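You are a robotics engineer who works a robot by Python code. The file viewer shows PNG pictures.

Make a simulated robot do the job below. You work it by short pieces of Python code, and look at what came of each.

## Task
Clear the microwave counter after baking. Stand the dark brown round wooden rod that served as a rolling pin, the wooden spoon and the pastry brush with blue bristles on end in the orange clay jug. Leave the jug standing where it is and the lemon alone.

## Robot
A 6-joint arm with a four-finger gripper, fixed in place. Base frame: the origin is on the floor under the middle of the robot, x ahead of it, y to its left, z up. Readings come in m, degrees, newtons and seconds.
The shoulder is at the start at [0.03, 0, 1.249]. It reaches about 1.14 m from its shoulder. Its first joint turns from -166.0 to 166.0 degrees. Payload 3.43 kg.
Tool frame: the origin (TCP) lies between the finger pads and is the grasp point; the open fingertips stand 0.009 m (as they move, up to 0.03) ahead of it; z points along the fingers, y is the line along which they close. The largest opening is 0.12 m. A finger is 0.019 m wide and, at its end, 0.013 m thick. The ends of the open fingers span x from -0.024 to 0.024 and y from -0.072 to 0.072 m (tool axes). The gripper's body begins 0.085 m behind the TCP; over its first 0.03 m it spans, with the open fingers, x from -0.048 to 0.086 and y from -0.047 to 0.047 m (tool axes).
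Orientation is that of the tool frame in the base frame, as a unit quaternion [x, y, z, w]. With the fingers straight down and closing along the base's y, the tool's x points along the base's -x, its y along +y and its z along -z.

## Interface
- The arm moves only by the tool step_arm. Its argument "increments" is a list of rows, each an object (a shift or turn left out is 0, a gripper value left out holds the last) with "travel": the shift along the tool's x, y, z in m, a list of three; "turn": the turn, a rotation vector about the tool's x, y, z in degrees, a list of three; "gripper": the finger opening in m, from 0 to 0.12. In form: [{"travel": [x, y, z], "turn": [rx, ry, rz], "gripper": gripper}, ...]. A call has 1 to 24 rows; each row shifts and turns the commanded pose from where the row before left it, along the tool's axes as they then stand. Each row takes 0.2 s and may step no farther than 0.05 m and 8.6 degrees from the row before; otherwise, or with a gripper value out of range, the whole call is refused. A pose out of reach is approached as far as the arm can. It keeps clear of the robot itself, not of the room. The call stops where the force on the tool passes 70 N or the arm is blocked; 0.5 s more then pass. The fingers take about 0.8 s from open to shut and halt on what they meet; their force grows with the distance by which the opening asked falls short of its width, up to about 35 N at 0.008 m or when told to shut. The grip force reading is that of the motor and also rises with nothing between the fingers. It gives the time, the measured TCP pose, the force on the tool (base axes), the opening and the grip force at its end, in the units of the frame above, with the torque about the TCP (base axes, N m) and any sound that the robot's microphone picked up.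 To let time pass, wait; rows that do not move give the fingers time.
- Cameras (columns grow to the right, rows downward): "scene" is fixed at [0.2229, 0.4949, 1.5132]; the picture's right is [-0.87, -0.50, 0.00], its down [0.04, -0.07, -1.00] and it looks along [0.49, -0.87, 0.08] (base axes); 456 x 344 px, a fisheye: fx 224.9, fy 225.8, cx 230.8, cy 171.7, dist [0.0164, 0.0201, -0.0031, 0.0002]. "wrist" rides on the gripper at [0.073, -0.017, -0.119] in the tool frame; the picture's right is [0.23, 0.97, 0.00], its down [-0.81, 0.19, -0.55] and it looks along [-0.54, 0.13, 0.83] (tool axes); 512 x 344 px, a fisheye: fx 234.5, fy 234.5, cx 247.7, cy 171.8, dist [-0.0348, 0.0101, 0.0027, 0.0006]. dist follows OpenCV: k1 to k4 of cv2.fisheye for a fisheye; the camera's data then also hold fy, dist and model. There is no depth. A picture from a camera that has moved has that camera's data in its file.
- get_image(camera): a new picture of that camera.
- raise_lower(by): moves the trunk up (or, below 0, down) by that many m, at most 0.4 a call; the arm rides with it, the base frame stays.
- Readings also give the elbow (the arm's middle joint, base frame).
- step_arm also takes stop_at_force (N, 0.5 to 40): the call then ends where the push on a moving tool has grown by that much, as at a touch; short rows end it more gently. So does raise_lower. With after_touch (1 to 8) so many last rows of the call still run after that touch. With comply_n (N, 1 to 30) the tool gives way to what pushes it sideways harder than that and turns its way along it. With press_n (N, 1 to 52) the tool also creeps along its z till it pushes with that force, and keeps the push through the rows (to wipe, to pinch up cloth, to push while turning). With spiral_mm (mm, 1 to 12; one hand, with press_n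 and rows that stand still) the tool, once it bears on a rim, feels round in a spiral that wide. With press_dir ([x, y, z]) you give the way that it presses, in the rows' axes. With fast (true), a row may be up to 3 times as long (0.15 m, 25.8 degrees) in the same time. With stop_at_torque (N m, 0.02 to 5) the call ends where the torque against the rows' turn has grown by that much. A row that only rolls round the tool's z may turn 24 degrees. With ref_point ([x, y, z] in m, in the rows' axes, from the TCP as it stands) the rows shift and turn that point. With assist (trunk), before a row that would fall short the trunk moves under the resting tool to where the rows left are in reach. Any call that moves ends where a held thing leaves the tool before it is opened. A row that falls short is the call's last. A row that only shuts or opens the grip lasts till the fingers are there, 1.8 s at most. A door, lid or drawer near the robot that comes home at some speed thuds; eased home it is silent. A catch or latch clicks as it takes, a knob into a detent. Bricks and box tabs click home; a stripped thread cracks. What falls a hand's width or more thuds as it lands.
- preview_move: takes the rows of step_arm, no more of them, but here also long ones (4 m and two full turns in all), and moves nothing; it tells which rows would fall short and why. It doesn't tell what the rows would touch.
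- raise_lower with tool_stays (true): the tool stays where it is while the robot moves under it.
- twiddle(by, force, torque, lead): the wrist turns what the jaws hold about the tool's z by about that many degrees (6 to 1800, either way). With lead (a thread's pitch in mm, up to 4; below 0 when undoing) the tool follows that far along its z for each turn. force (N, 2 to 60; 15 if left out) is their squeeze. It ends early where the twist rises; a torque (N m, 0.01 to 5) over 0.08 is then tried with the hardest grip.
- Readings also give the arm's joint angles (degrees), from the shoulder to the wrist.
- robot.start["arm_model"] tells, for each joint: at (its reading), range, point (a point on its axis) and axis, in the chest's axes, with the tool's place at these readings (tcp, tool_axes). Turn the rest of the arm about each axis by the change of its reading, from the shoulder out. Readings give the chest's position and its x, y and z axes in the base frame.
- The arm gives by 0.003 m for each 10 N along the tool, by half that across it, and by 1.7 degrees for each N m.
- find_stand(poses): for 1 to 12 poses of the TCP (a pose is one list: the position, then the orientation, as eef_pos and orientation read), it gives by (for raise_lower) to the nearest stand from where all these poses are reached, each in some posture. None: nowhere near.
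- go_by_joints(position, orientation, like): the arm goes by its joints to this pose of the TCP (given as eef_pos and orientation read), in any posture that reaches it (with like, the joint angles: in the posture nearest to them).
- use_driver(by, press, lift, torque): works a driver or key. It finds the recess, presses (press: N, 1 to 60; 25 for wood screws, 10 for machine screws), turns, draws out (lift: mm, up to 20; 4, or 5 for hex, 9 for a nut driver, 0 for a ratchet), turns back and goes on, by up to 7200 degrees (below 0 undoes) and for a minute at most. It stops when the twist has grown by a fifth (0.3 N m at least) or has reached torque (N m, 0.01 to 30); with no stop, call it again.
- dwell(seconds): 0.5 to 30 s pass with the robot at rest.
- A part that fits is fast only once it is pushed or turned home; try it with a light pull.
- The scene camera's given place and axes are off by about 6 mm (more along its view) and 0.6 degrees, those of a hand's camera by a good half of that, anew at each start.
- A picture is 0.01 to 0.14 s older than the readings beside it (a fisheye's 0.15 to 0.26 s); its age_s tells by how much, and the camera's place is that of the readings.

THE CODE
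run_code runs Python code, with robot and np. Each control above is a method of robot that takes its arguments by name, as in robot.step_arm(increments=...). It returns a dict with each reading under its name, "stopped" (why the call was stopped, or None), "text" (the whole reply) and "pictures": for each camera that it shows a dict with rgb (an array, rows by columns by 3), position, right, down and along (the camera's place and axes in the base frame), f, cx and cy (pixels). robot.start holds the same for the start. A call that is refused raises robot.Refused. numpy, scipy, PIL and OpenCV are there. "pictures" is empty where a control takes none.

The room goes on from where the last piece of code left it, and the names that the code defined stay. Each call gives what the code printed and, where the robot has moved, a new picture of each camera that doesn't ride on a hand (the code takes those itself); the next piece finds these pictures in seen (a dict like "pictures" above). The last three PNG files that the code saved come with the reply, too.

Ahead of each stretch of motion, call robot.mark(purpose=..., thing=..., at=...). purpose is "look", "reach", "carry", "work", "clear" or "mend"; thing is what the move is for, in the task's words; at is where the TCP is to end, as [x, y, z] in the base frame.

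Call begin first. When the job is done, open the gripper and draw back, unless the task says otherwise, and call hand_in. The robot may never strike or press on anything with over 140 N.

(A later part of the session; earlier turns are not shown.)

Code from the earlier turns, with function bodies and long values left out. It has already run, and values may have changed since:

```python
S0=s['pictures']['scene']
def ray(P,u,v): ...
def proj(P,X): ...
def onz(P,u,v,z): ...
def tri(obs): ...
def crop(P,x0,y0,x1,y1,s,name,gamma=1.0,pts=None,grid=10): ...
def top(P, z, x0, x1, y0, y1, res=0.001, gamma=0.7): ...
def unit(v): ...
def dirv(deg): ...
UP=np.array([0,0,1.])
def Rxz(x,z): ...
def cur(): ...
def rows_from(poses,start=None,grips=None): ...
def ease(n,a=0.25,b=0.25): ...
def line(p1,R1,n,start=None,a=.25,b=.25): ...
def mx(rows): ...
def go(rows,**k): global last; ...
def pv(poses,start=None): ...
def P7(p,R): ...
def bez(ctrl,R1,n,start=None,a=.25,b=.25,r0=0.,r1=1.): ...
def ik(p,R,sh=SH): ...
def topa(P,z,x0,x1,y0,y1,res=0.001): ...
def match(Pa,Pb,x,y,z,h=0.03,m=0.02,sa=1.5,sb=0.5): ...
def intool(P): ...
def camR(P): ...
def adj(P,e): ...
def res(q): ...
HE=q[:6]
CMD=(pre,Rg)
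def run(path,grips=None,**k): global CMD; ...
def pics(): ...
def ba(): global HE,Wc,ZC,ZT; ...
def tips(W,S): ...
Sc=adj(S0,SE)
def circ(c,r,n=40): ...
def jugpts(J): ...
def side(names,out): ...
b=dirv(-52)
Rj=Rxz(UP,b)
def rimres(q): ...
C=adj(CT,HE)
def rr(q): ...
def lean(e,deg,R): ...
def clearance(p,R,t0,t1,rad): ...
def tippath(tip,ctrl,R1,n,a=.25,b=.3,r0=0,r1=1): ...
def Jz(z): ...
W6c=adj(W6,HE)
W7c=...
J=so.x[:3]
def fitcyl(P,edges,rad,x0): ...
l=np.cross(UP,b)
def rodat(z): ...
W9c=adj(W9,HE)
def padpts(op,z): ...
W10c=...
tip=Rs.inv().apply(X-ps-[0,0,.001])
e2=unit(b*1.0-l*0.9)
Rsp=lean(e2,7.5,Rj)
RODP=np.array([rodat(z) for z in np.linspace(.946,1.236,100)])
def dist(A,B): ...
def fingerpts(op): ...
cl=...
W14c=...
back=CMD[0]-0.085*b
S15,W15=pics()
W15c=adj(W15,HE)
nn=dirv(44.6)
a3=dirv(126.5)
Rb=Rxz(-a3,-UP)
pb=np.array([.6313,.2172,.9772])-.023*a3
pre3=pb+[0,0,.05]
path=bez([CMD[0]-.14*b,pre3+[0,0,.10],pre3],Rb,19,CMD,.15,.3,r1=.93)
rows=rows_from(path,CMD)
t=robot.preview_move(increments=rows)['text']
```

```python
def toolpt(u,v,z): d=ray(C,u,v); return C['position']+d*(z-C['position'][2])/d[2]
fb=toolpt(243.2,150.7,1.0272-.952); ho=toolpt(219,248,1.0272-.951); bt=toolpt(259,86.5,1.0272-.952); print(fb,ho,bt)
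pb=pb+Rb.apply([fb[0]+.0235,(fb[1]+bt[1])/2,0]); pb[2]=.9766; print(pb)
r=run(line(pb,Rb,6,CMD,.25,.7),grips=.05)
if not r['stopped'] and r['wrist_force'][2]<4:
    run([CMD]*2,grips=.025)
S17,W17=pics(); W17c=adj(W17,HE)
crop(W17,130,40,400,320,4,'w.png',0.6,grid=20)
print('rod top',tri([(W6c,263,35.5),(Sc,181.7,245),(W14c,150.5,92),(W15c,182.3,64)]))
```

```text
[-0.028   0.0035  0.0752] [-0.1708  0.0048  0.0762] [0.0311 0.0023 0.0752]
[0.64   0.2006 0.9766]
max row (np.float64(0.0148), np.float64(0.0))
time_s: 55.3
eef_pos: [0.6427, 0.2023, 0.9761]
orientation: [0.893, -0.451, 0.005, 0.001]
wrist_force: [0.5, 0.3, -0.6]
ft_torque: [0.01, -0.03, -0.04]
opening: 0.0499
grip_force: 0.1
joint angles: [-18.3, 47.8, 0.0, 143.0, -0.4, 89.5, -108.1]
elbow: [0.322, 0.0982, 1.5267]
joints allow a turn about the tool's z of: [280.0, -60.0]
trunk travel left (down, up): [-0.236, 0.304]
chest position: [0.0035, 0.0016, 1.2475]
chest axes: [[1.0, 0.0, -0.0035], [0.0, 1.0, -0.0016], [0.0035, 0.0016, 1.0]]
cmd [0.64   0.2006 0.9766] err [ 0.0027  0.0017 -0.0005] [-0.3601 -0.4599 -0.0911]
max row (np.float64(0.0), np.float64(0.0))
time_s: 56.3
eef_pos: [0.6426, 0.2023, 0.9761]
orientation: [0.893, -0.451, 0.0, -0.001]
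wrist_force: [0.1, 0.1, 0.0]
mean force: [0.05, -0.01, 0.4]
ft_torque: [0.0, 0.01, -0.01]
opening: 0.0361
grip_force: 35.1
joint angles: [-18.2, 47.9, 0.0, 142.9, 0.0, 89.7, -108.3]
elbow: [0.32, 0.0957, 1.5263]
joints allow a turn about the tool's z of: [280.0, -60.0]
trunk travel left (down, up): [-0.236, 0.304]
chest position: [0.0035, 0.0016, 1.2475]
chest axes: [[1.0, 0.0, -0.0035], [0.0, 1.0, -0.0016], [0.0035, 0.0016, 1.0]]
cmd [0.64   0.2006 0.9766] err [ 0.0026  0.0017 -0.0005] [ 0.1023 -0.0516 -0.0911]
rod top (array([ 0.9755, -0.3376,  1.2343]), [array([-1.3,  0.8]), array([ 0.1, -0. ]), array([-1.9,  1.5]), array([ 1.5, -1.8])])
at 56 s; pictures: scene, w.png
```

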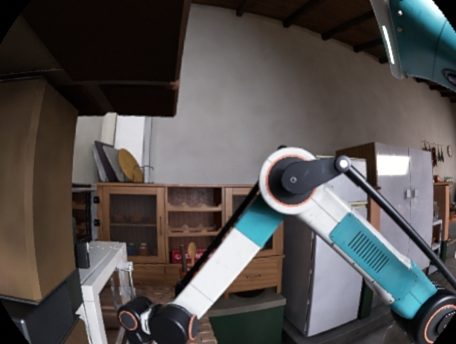

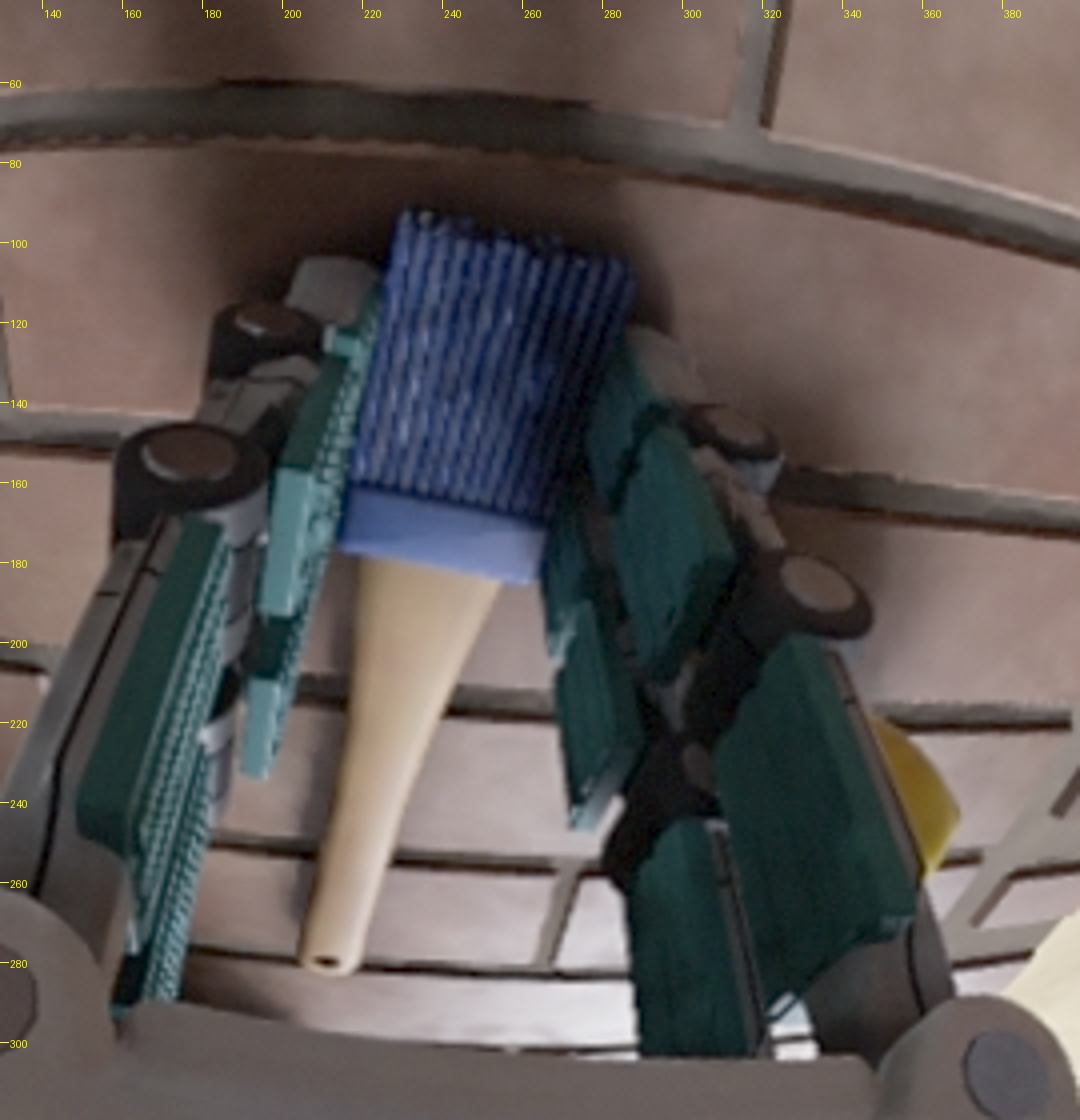

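```python
tip=toolpt(211.3,282,.0265); tip[2]=.029; print(tip)
robot.mark(purpose='carry',thing='pastry brush with blue bristles',at=[float(v) for v in Jz(1.148)-.04*b])
up=(pb+[0,0,.03],Rb)
hov=Jz(J[2]+.04)-.05*b-.002*l-Rj.apply(tip)
path=bez([pb+[0,0,.25],hov-.2*b,hov],Rj,22,up,.15,.25,r0=.06,r1=.95)
for p,R in path[::2]: k=ik(p,R); print(p,p+R.apply(tip),k[0],round(k[2]@nn,3),round(k[2][2],3))
t=robot.preview_move(increments=rows_from([up]+path,CMD))['text']; print(mx(rows_from(path,up)),t)
def blue(W): a=W['rgb'][80:195,205:295].astype(int); return (a[...,2]>a[...,0]+15)&(a[...,2]>a[...,1]+12)
if t.startswith('every') and min((p+R.apply(tip))[2] for p,R in path)>.975:
    r=run(line(up[0],Rb,3,CMD,.5,.3))
    S18,W18=pics(); iou=(blue(W17)&blue(W18)).sum()/(blue(W17)|blue(W18)).sum(); print('overlap',iou)
    if iou>.8 and r['opening']>.034:
        run(path); S18,W18=pics()
    W18c=adj(W18,HE); p,R=cur()
    pts=np.vstack([circ(J,.054),p+R.apply(tip),rodat(1.236)])
    crop(W18,0,0,512,344,3,'w.png',0.6,grid=20,pts=proj(W18c,pts))
    crop(S18,140,170,260,320,7,'s2.png',.7,proj(Sc,pts))
```

```text
[-0.1745  0.0003  0.029 ]
[0.6401 0.2003 1.0171] [0.536  0.3404 0.9881] [ -18.3   44.   138.8    0.    90.  -108.2] 0.596 1.26
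[0.6437 0.191  1.0708] [0.5408 0.3293 1.0309] [ -18.7   38.3  133.2   -3.4   88.9 -107.8] 0.594 1.313
[0.6564 0.1589 1.1359] [0.5597 0.2884 1.0639] [ -19.5   31.8  127.2  -13.9   85.6 -106.6] 0.587 1.371
[0.676  0.1115 1.1891] [0.5891 0.2275 1.0877] [ -18.6   27.6  123.2  -24.3   82.  -106.5] 0.573 1.408
[0.7001 0.0557 1.2312] [0.6262 0.1541 1.104 ] [ -16.4   25.4  121.2  -34.6   77.7 -106.7] 0.555 1.426
[ 0.7276 -0.0044  1.2644] [0.6695 0.0727 1.1161] [ -13.3   24.9  121.1  -44.8   72.3 -106.6] 0.537 1.429
[ 0.7578 -0.0668  1.2902] [ 0.7177 -0.0137  1.1263] [  -9.3   26.3  122.3  -55.1   66.1 -105.5] 0.517 1.417
[ 0.7909 -0.1301  1.3096] [ 0.7703 -0.1028  1.136 ] [  -4.7   29.7  124.2  -65.9   59.3 -102.7] 0.499 1.395
[ 0.8273 -0.1932  1.323 ] [ 0.827  -0.1927  1.146 ] [  0.3  35.2 126.1 -77.9  52.5 -97.3] 0.481 1.364
[ 0.8597 -0.243   1.329 ] [ 0.8759 -0.2642  1.1541] [  4.2  41.3 126.8 -89.   47.8 -90.7] 0.469 1.332
[ 0.879  -0.2695  1.3302] [ 0.8966 -0.2926  1.1556] [  6.3  43.9 124.9 -90.   45.7 -90. ] 0.464 1.33
(np.float64(0.037), np.float64(5.49)) every row is in reach
max row (np.float64(0.015), np.float64(0.0))
time_s: 57.3
eef_pos: [0.6431, 0.2019, 1.0047]
orientation: [0.893, -0.451, 0.0, -0.001]
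wrist_force: [0.2, -0.4, -1.1]
ft_torque: [0.0, -0.03, -0.02]
opening: 0.0361
grip_force: 35.0
joint angles: [-18.2, 44.6, 0.0, 139.8, 0.0, 89.7, -108.3]
elbow: [0.3072, 0.0923, 1.547]
joints allow a turn about the tool's z of: [280.0, -60.0]
trunk travel left (down, up): [-0.236, 0.304]
chest position: [0.0033, 0.0016, 1.2475]
chest axes: [[1.0, 0.0, -0.0034], [0.0, 1.0, -0.0016], [0.0034, 0.0016, 1.0]]
cmd [0.64   0.2006 1.0066] err [ 0.0031  0.0013 -0.0019] [ 0.1023 -0.0516 -0.0911]
overlap 0.9064788732394367
max row (np.float64(0.037), np.float64(5.49))
time_s: 62.9
eef_pos: [0.884, -0.2729, 1.3297]
orientation: [0.637, -0.31, 0.634, 0.31]
wrist_force: [0.1, -0.6, -1.4]
ft_torque: [-0.01, -0.01, -0.01]
opening: 0.0361
grip_force: 34.8
joint angles: [6.7, 43.5, 0.0, 124.4, -90.0, 45.3, -89.9]
elbow: [0.3143, -0.0332, 1.552]
joints allow a turn about the tool's z of: [260.0, -80.0]
trunk travel left (down, up): [-0.236, 0.304]
chest position: [0.0039, -0.0003, 1.2489]
chest axes: [[1.0, 0.0, -0.004], [0.0, 1.0, 0.0], [0.004, 0.0, 1.0]]
cmd [ 0.8829 -0.2745  1.3302] err [ 0.0011  0.0016 -0.0005] [ 0.1066  0.2185 -0.0067]
at 63 s; pictures: scene, w.png, s2.png
```

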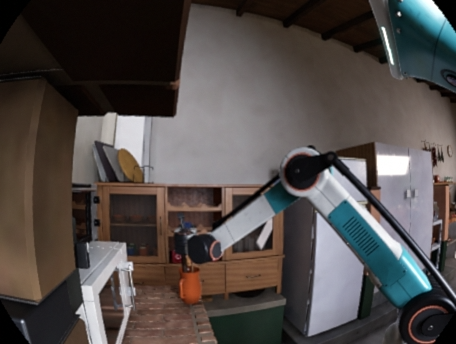

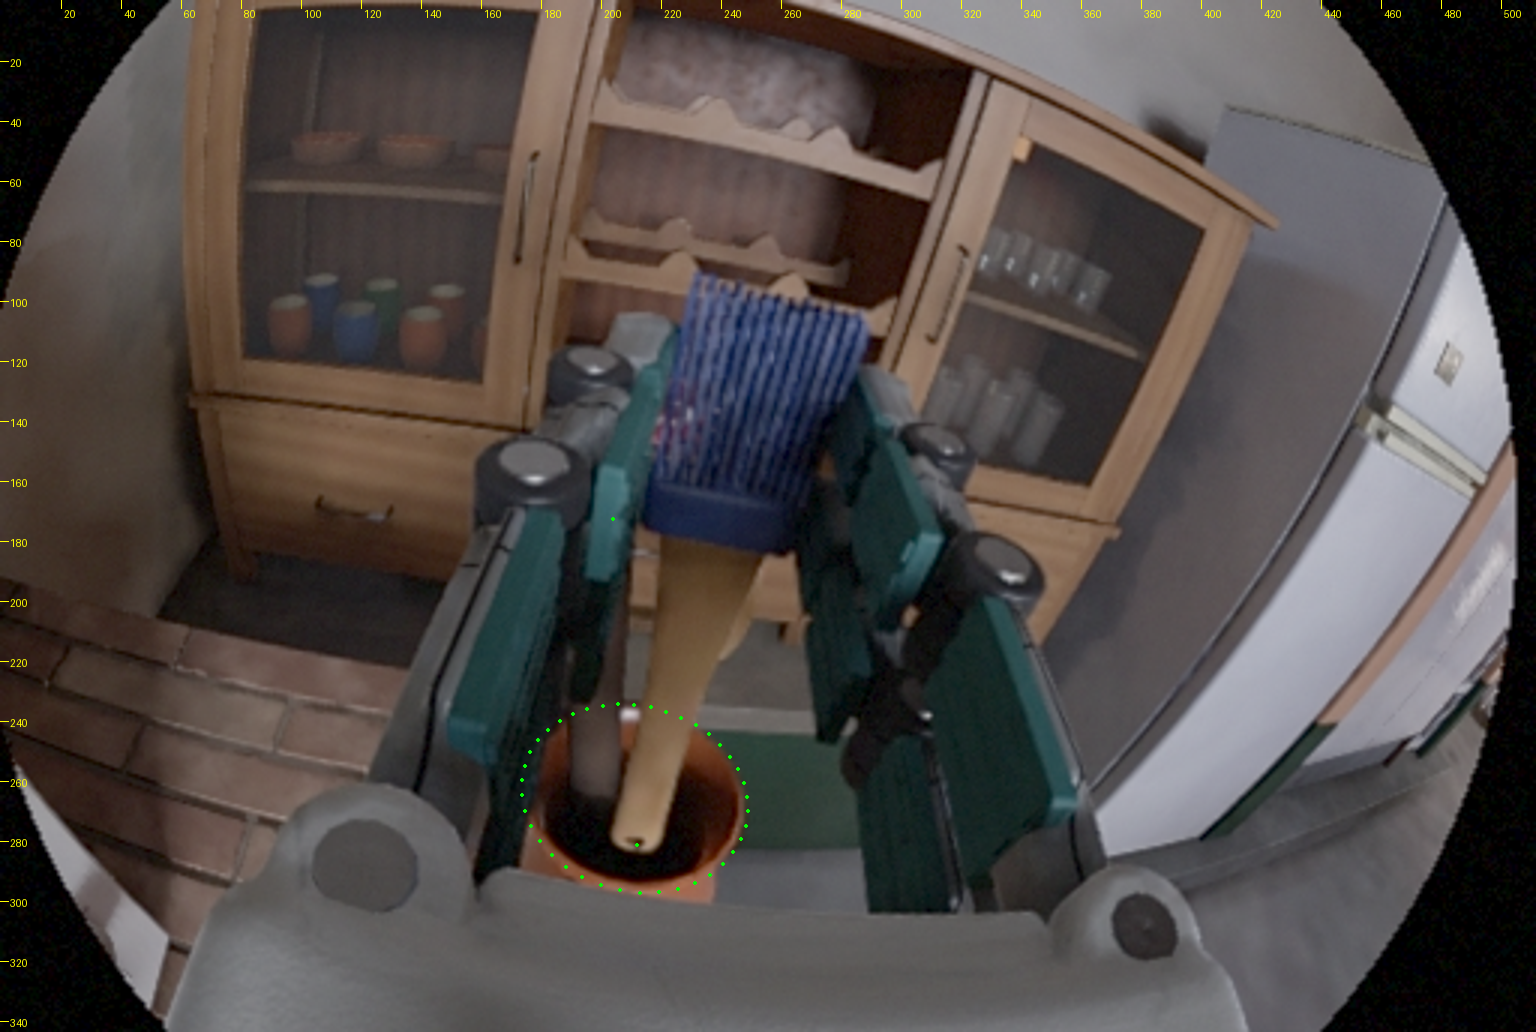

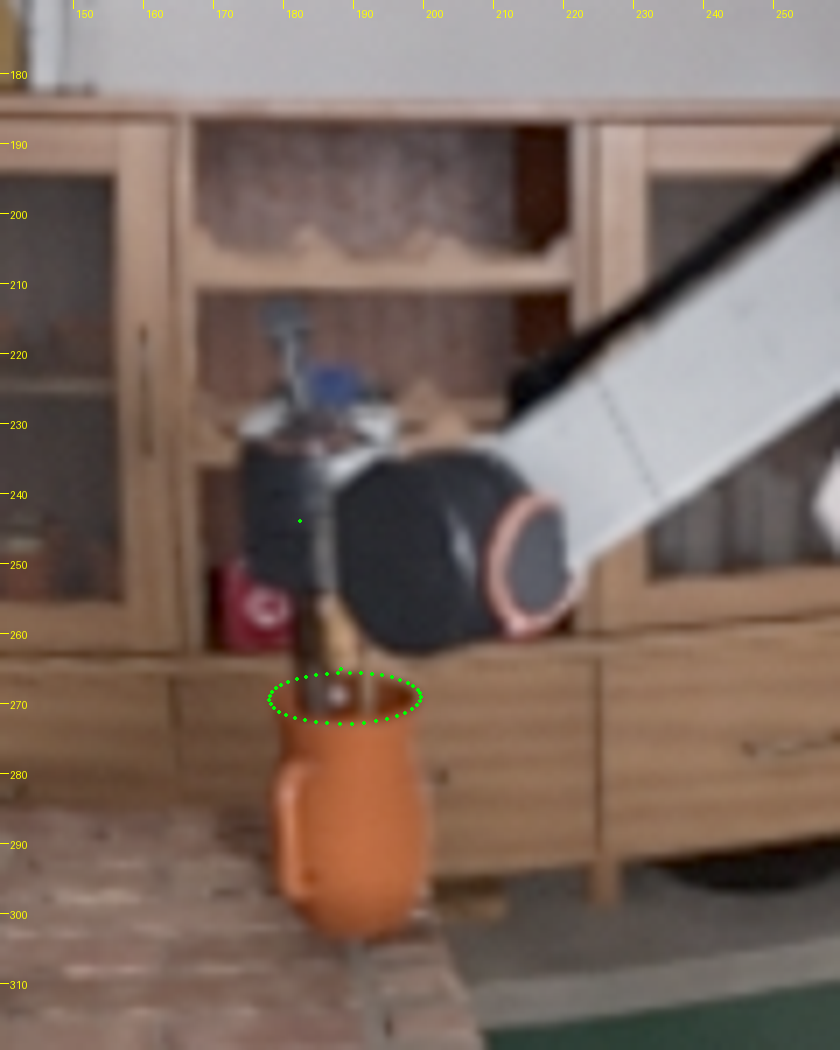

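```python
Rbr=lean(b,4,Rj)
path=tippath(tip,[Jz(1.15)-.014*b,Jz(1.13)-.016*b,Jz(1.08)-.018*b,Jz(.995)-.020*b],Rbr,11,r0=.1,r1=.9)
cl=[(clearance(p,R,tip,[-.04,0,.027],.01),round(dist(p+R.apply(np.linspace(tip,[-.04,0,.027],60)),RODP)-.022,4),round(dist(p+R.apply(fingerpts(.05)),RODP)-.014,4)) for p,R in path]; print(np.array(cl).T,path[-1][0])
t=robot.preview_move(increments=rows_from(path,CMD))['text'];print(t)
if t.startswith('every') and np.min(cl)>.002:
    r=run(path)
    if not r['stopped'] and np.linalg.norm(r['wrist_force'])<2:
        e=CMD[0].copy(); e[2]=1.143
        run(line(e,Rbr,8,CMD,0,0),stop_at_force=1.5)
    S19,W19=pics(); W19c=adj(W19,HE); p,R=cur(); print('tip',p+R.apply(tip))
    crop(W19,0,0,512,344,3,'w.png',0.6,grid=20,pts=proj(W19c,circ(J,.054)))
```

```text
[[0.0335 0.0324 0.0267 0.0229 0.0166 0.0152 0.0156 0.0163 0.0172 0.0176
  0.0177]
 [0.0598 0.0476 0.0344 0.0286 0.0252 0.0224 0.0199 0.0174 0.0153 0.014
  0.0134]
 [0.0966 0.0841 0.0635 0.0494 0.0425 0.0385 0.0348 0.0312 0.0284 0.0274
  0.027 ]] [ 0.9105 -0.3066  1.1711]
every row is in reach
max row (np.float64(0.0212), np.float64(0.59))
time_s: 65.6
eef_pos: [0.9097, -0.3042, 1.1695]
orientation: [0.657, -0.32, 0.613, 0.301]
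wrist_force: [0.0, 0.3, -0.5]
ft_torque: [0.04, -0.01, 0.0]
opening: 0.0361
grip_force: 35.1
joint angles: [8.9, 59.9, 0.0, 134.2, -84.7, 43.3, -93.9]
elbow: [0.3865, -0.0568, 1.4581]
joints allow a turn about the tool's z of: [260.0, -70.0]
trunk travel left (down, up): [-0.236, 0.304]
chest position: [0.005, -0.0008, 1.2488]
chest axes: [[1.0, 0.0, -0.0044], [0.0, 1.0, 0.0002], [0.0044, -0.0002, 1.0]]
cmd [ 0.9105 -0.3066  1.1711] err [-0.0008  0.0024 -0.0016] [-0.2078  0.0699 -0.1087]
max row (np.float64(0.0035), np.float64(0.0))
time_s: 67.6
eef_pos: [0.911, -0.3066, 1.1417]
orientation: [0.657, -0.319, 0.613, 0.301]
wrist_force: [-1.0, -0.2, 0.3]
ft_torque: [0.04, 0.01, 0.0]
opening: 0.0361
grip_force: 34.4
joint angles: [8.9, 62.8, 0.0, 136.2, -84.7, 43.3, -93.9]
elbow: [0.3938, -0.057, 1.4375]
joints allow a turn about the tool's z of: [260.0, -70.0]
trunk travel left (down, up): [-0.236, 0.304]
chest position: [0.005, -0.0008, 1.2488]
chest axes: [[1.0, 0.0, -0.0044], [0.0, 1.0, 0.0002], [0.0044, -0.0002, 1.0]]
cmd [ 0.9105 -0.3066  1.143 ] err [ 0.0005  0.     -0.0013] [-0.2782  0.1042 -0.0334]
tip [ 0.9208 -0.3208  0.9656]
at 68 s; pictures: scene, w.png
```

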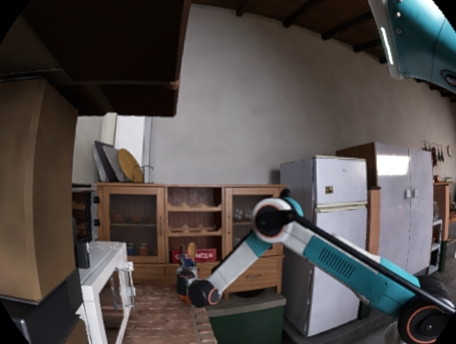

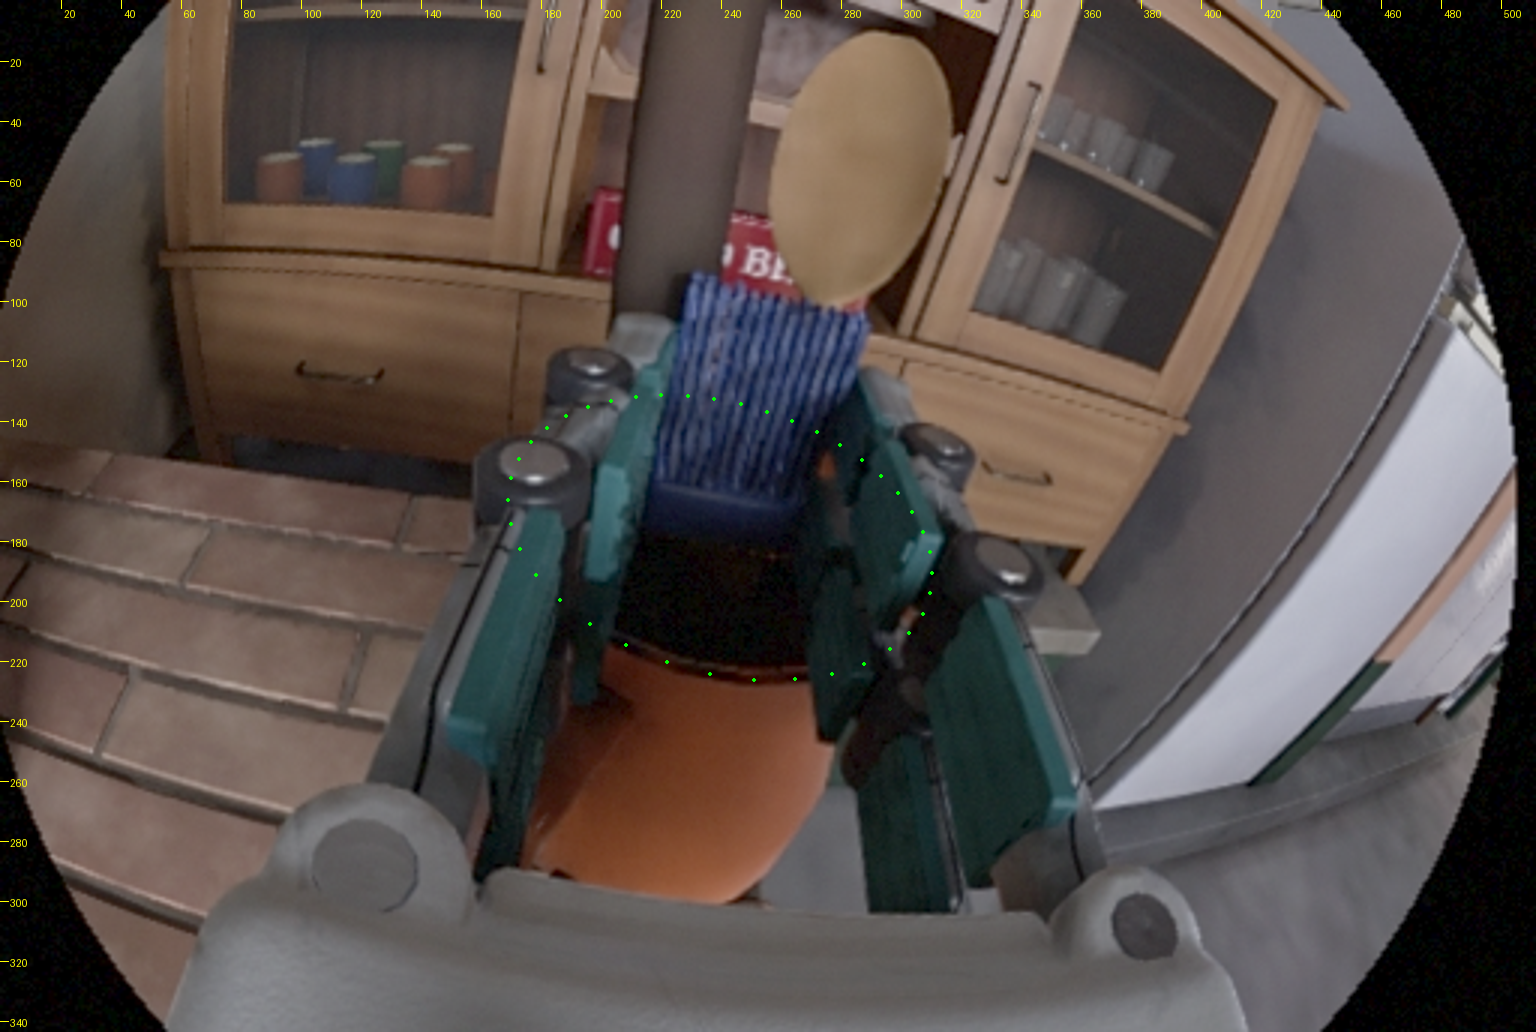

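```python
back=CMD[0]-0.15*b+[0,0,.12]
robot.mark(purpose='clear',thing='pastry brush with blue bristles',at=[float(v) for v in back])
path=[CMD]*3+bez([CMD[0]-.07*b+[0,0,.03],back],Rbr,9,CMD,.4,.35)
t=robot.preview_move(increments=rows_from(path,CMD))['text'];print(t)
if t.startswith('every'):
    run(path,grips=[.042,.048,.048,.048,.048,.048,.048,.12,.12,.12,.12,.12])
    S20,W20=pics(); W20c=adj(W20,HE)
    crop(W20,0,0,512,344,3,'w.png',0.6,grid=20,pts=proj(W20c,circ(J,.054)))
    crop(W20,180,60,310,260,6,'w2.png',0.5,grid=20)
```

```text
every row is in reach
max row (np.float64(0.0323), np.float64(0.0))
time_s: 71.5
eef_pos: [0.8179, -0.1857, 1.2605]
orientation: [0.658, -0.321, 0.612, 0.299]
wrist_force: [1.3, 0.5, 0.5]
ft_torque: [0.0, -0.01, 0.01]
opening: 0.1195
grip_force: 0.0
joint angles: [-0.5, 41.1, 0.0, 137.1, -85.2, 52.6, -92.8]
elbow: [0.3035, 0.0011, 1.5629]
joints allow a turn about the tool's z of: [260.0, -80.0]
trunk travel left (down, up): [-0.236, 0.304]
chest position: [0.0058, 0.001, 1.2496]
chest axes: [[1.0, 0.0, -0.0036], [0.0, 1.0, -0.0004], [0.0036, 0.0004, 1.0]]
cmd [ 0.8181 -0.1884  1.263 ] err [-0.0002  0.0027 -0.0025] [ 0.084   0.1077 -0.0411]
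at 72 s; pictures: scene, w.png, w2.png
```

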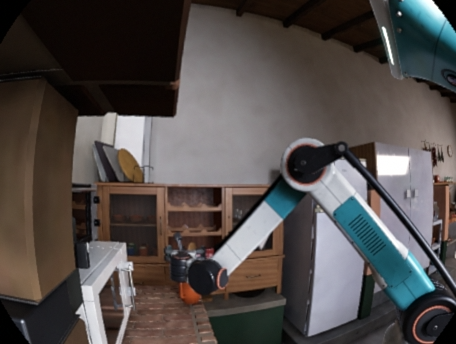

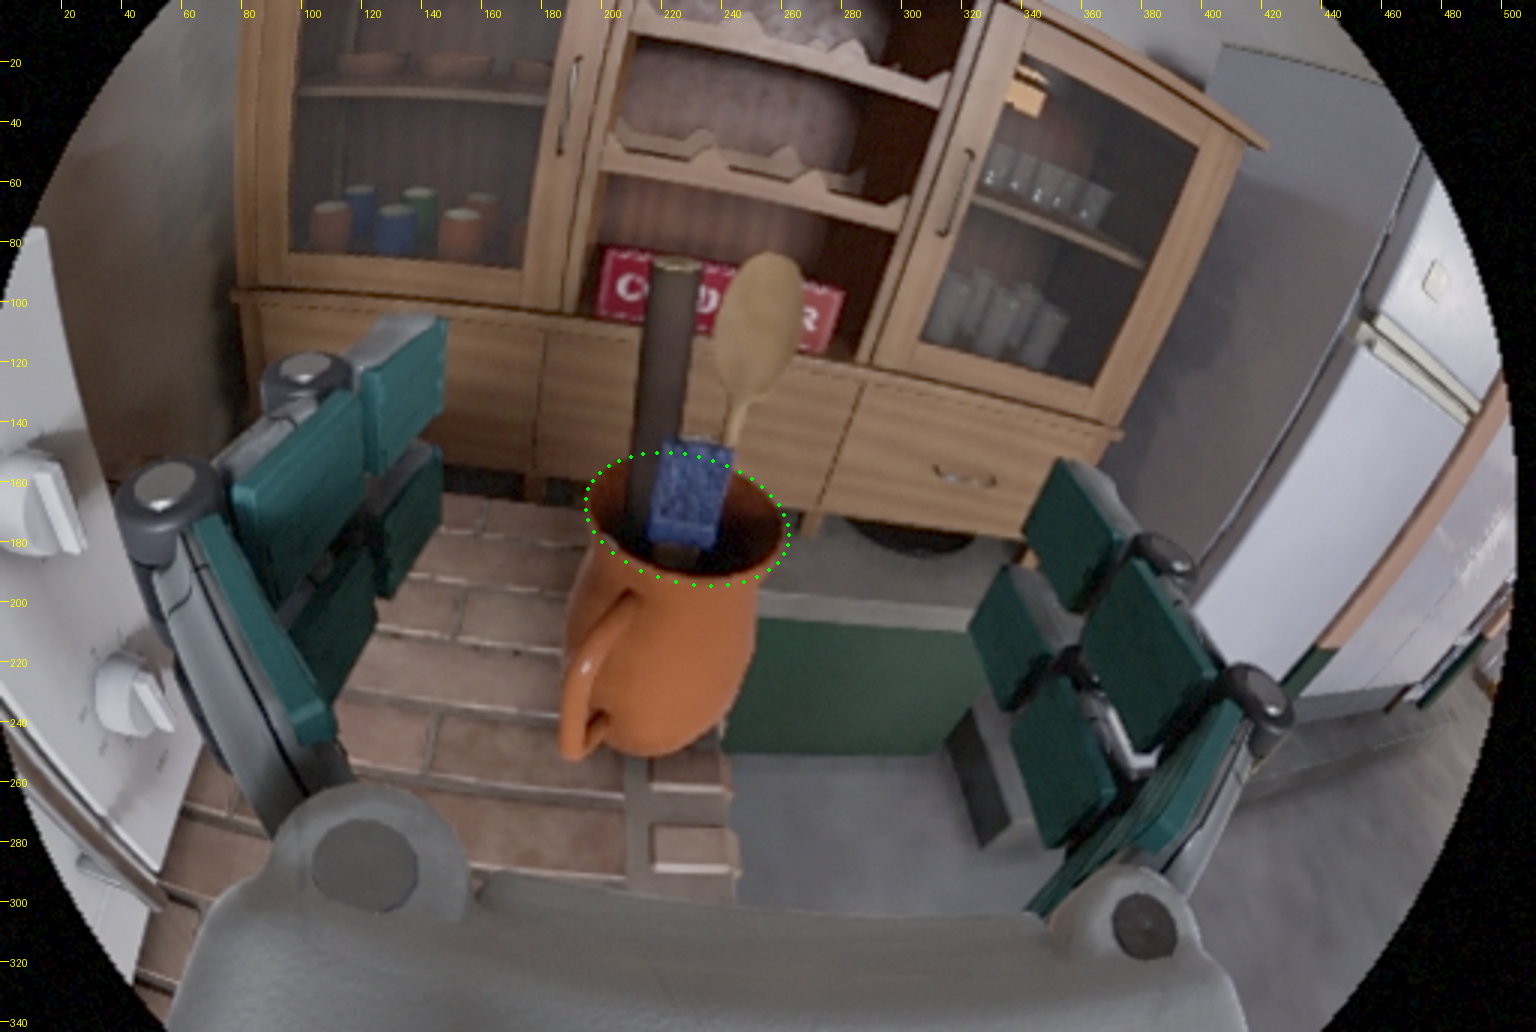

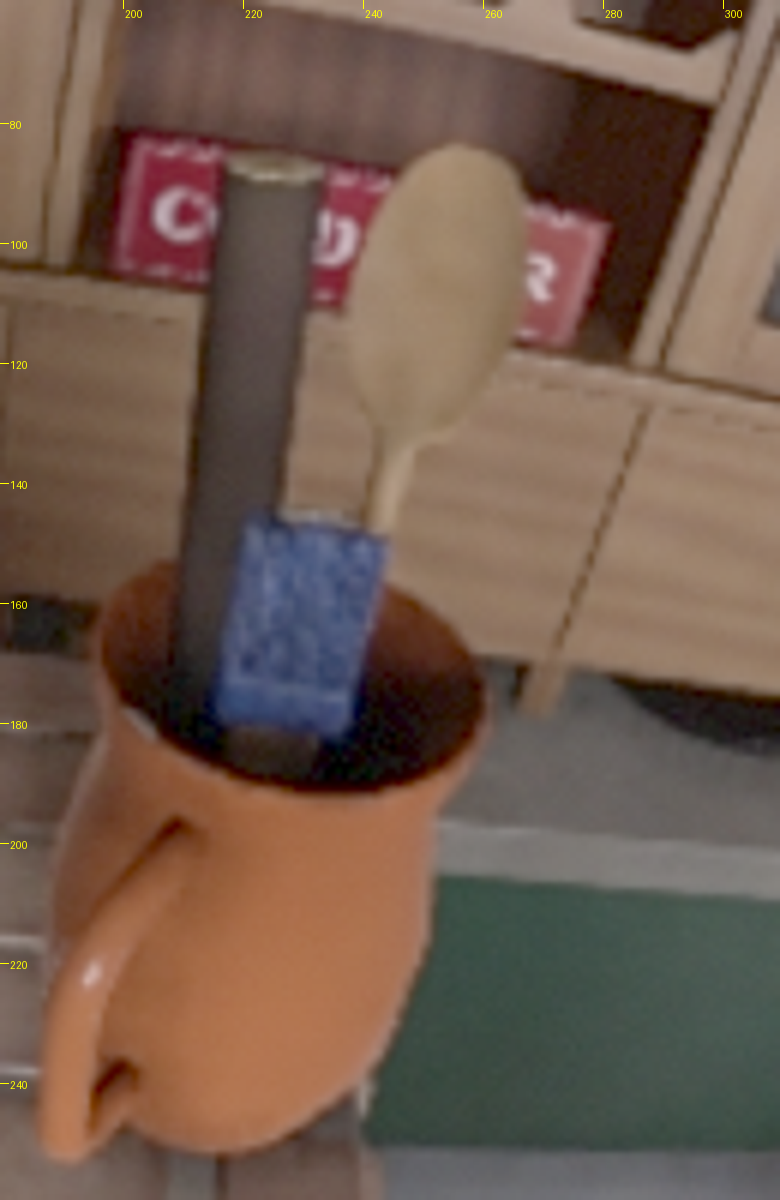

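```python
r=robot.dwell(seconds=1.5); print(r['text'])
S21,W21=pics()
crop(W20,180,60,310,260,4,'a.png',0.6,grid=20);crop(W21,180,60,310,260,4,'b.png',0.6,grid=20)
crop(W17,290,180,400,300,5,'c.png',0.6,grid=20,pts=proj(W17c,circ([.54,.1978,.9685],.033)));side(['a.png','b.png','c.png'],'w.png')
crop(S0,165,255,215,315,10,'a.png',.7);crop(S18,165,255,215,315,10,'b.png',.7);crop(S21,165,255,215,315,10,'c.png',.7);side(['a.png','b.png','c.png'],'w2.png')
```

```text
time_s: 73.0
eef_pos: [0.818, -0.1858, 1.2605]
orientation: [0.658, -0.321, 0.612, 0.299]
wrist_force: [-0.1, 0.0, -0.7]
mean force: [-0.06, -0.07, 0.19]
ft_torque: [-0.02, 0.03, -0.03]
opening: 0.1195
grip_force: 0.1
joint angles: [-0.5, 41.1, 0.0, 137.1, -85.2, 52.6, -92.8]
elbow: [0.3035, 0.0011, 1.5629]
trunk travel left (down, up): [-0.236, 0.304]
chest position: [0.0058, 0.0009, 1.2496]
chest axes: [[1.0, 0.0, -0.0037], [0.0, 1.0, -0.0004], [0.0037, 0.0004, 1.0]]
at 73 s; pictures: scene, w.png, w2.png
```

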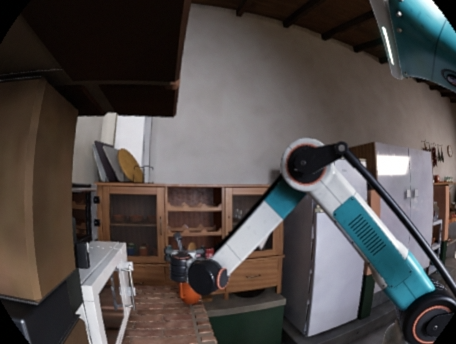

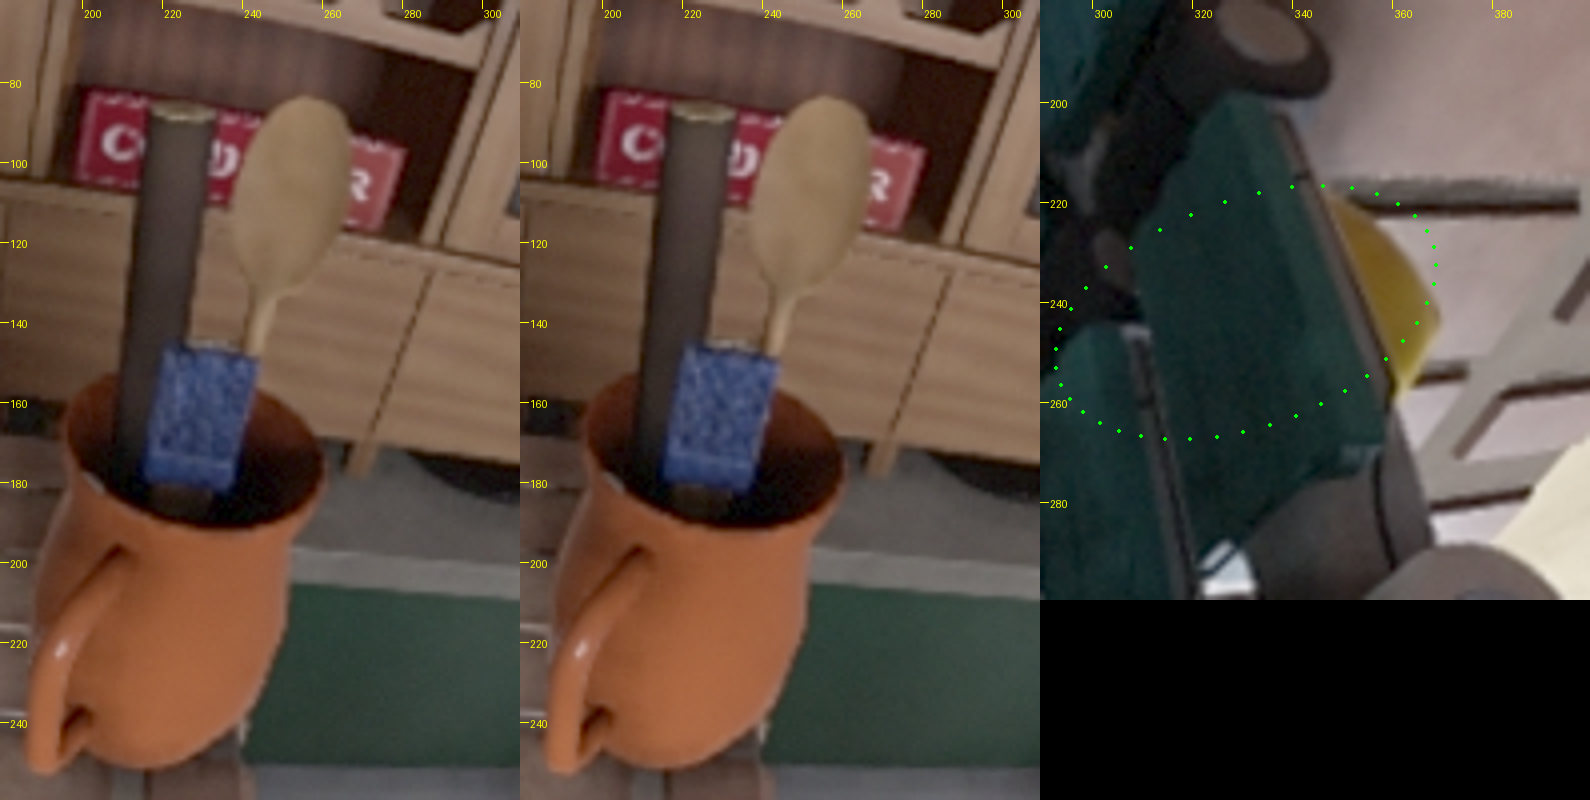

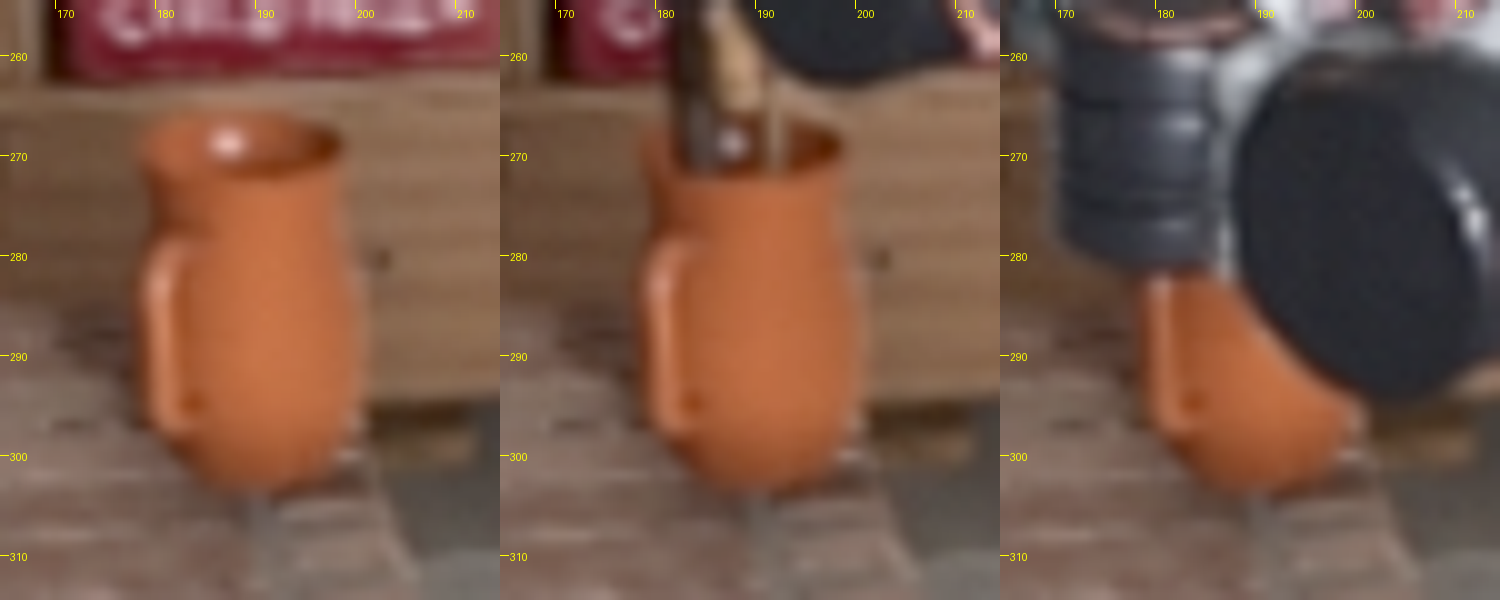

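Request:
hand_in()

```text
Handed in.
```

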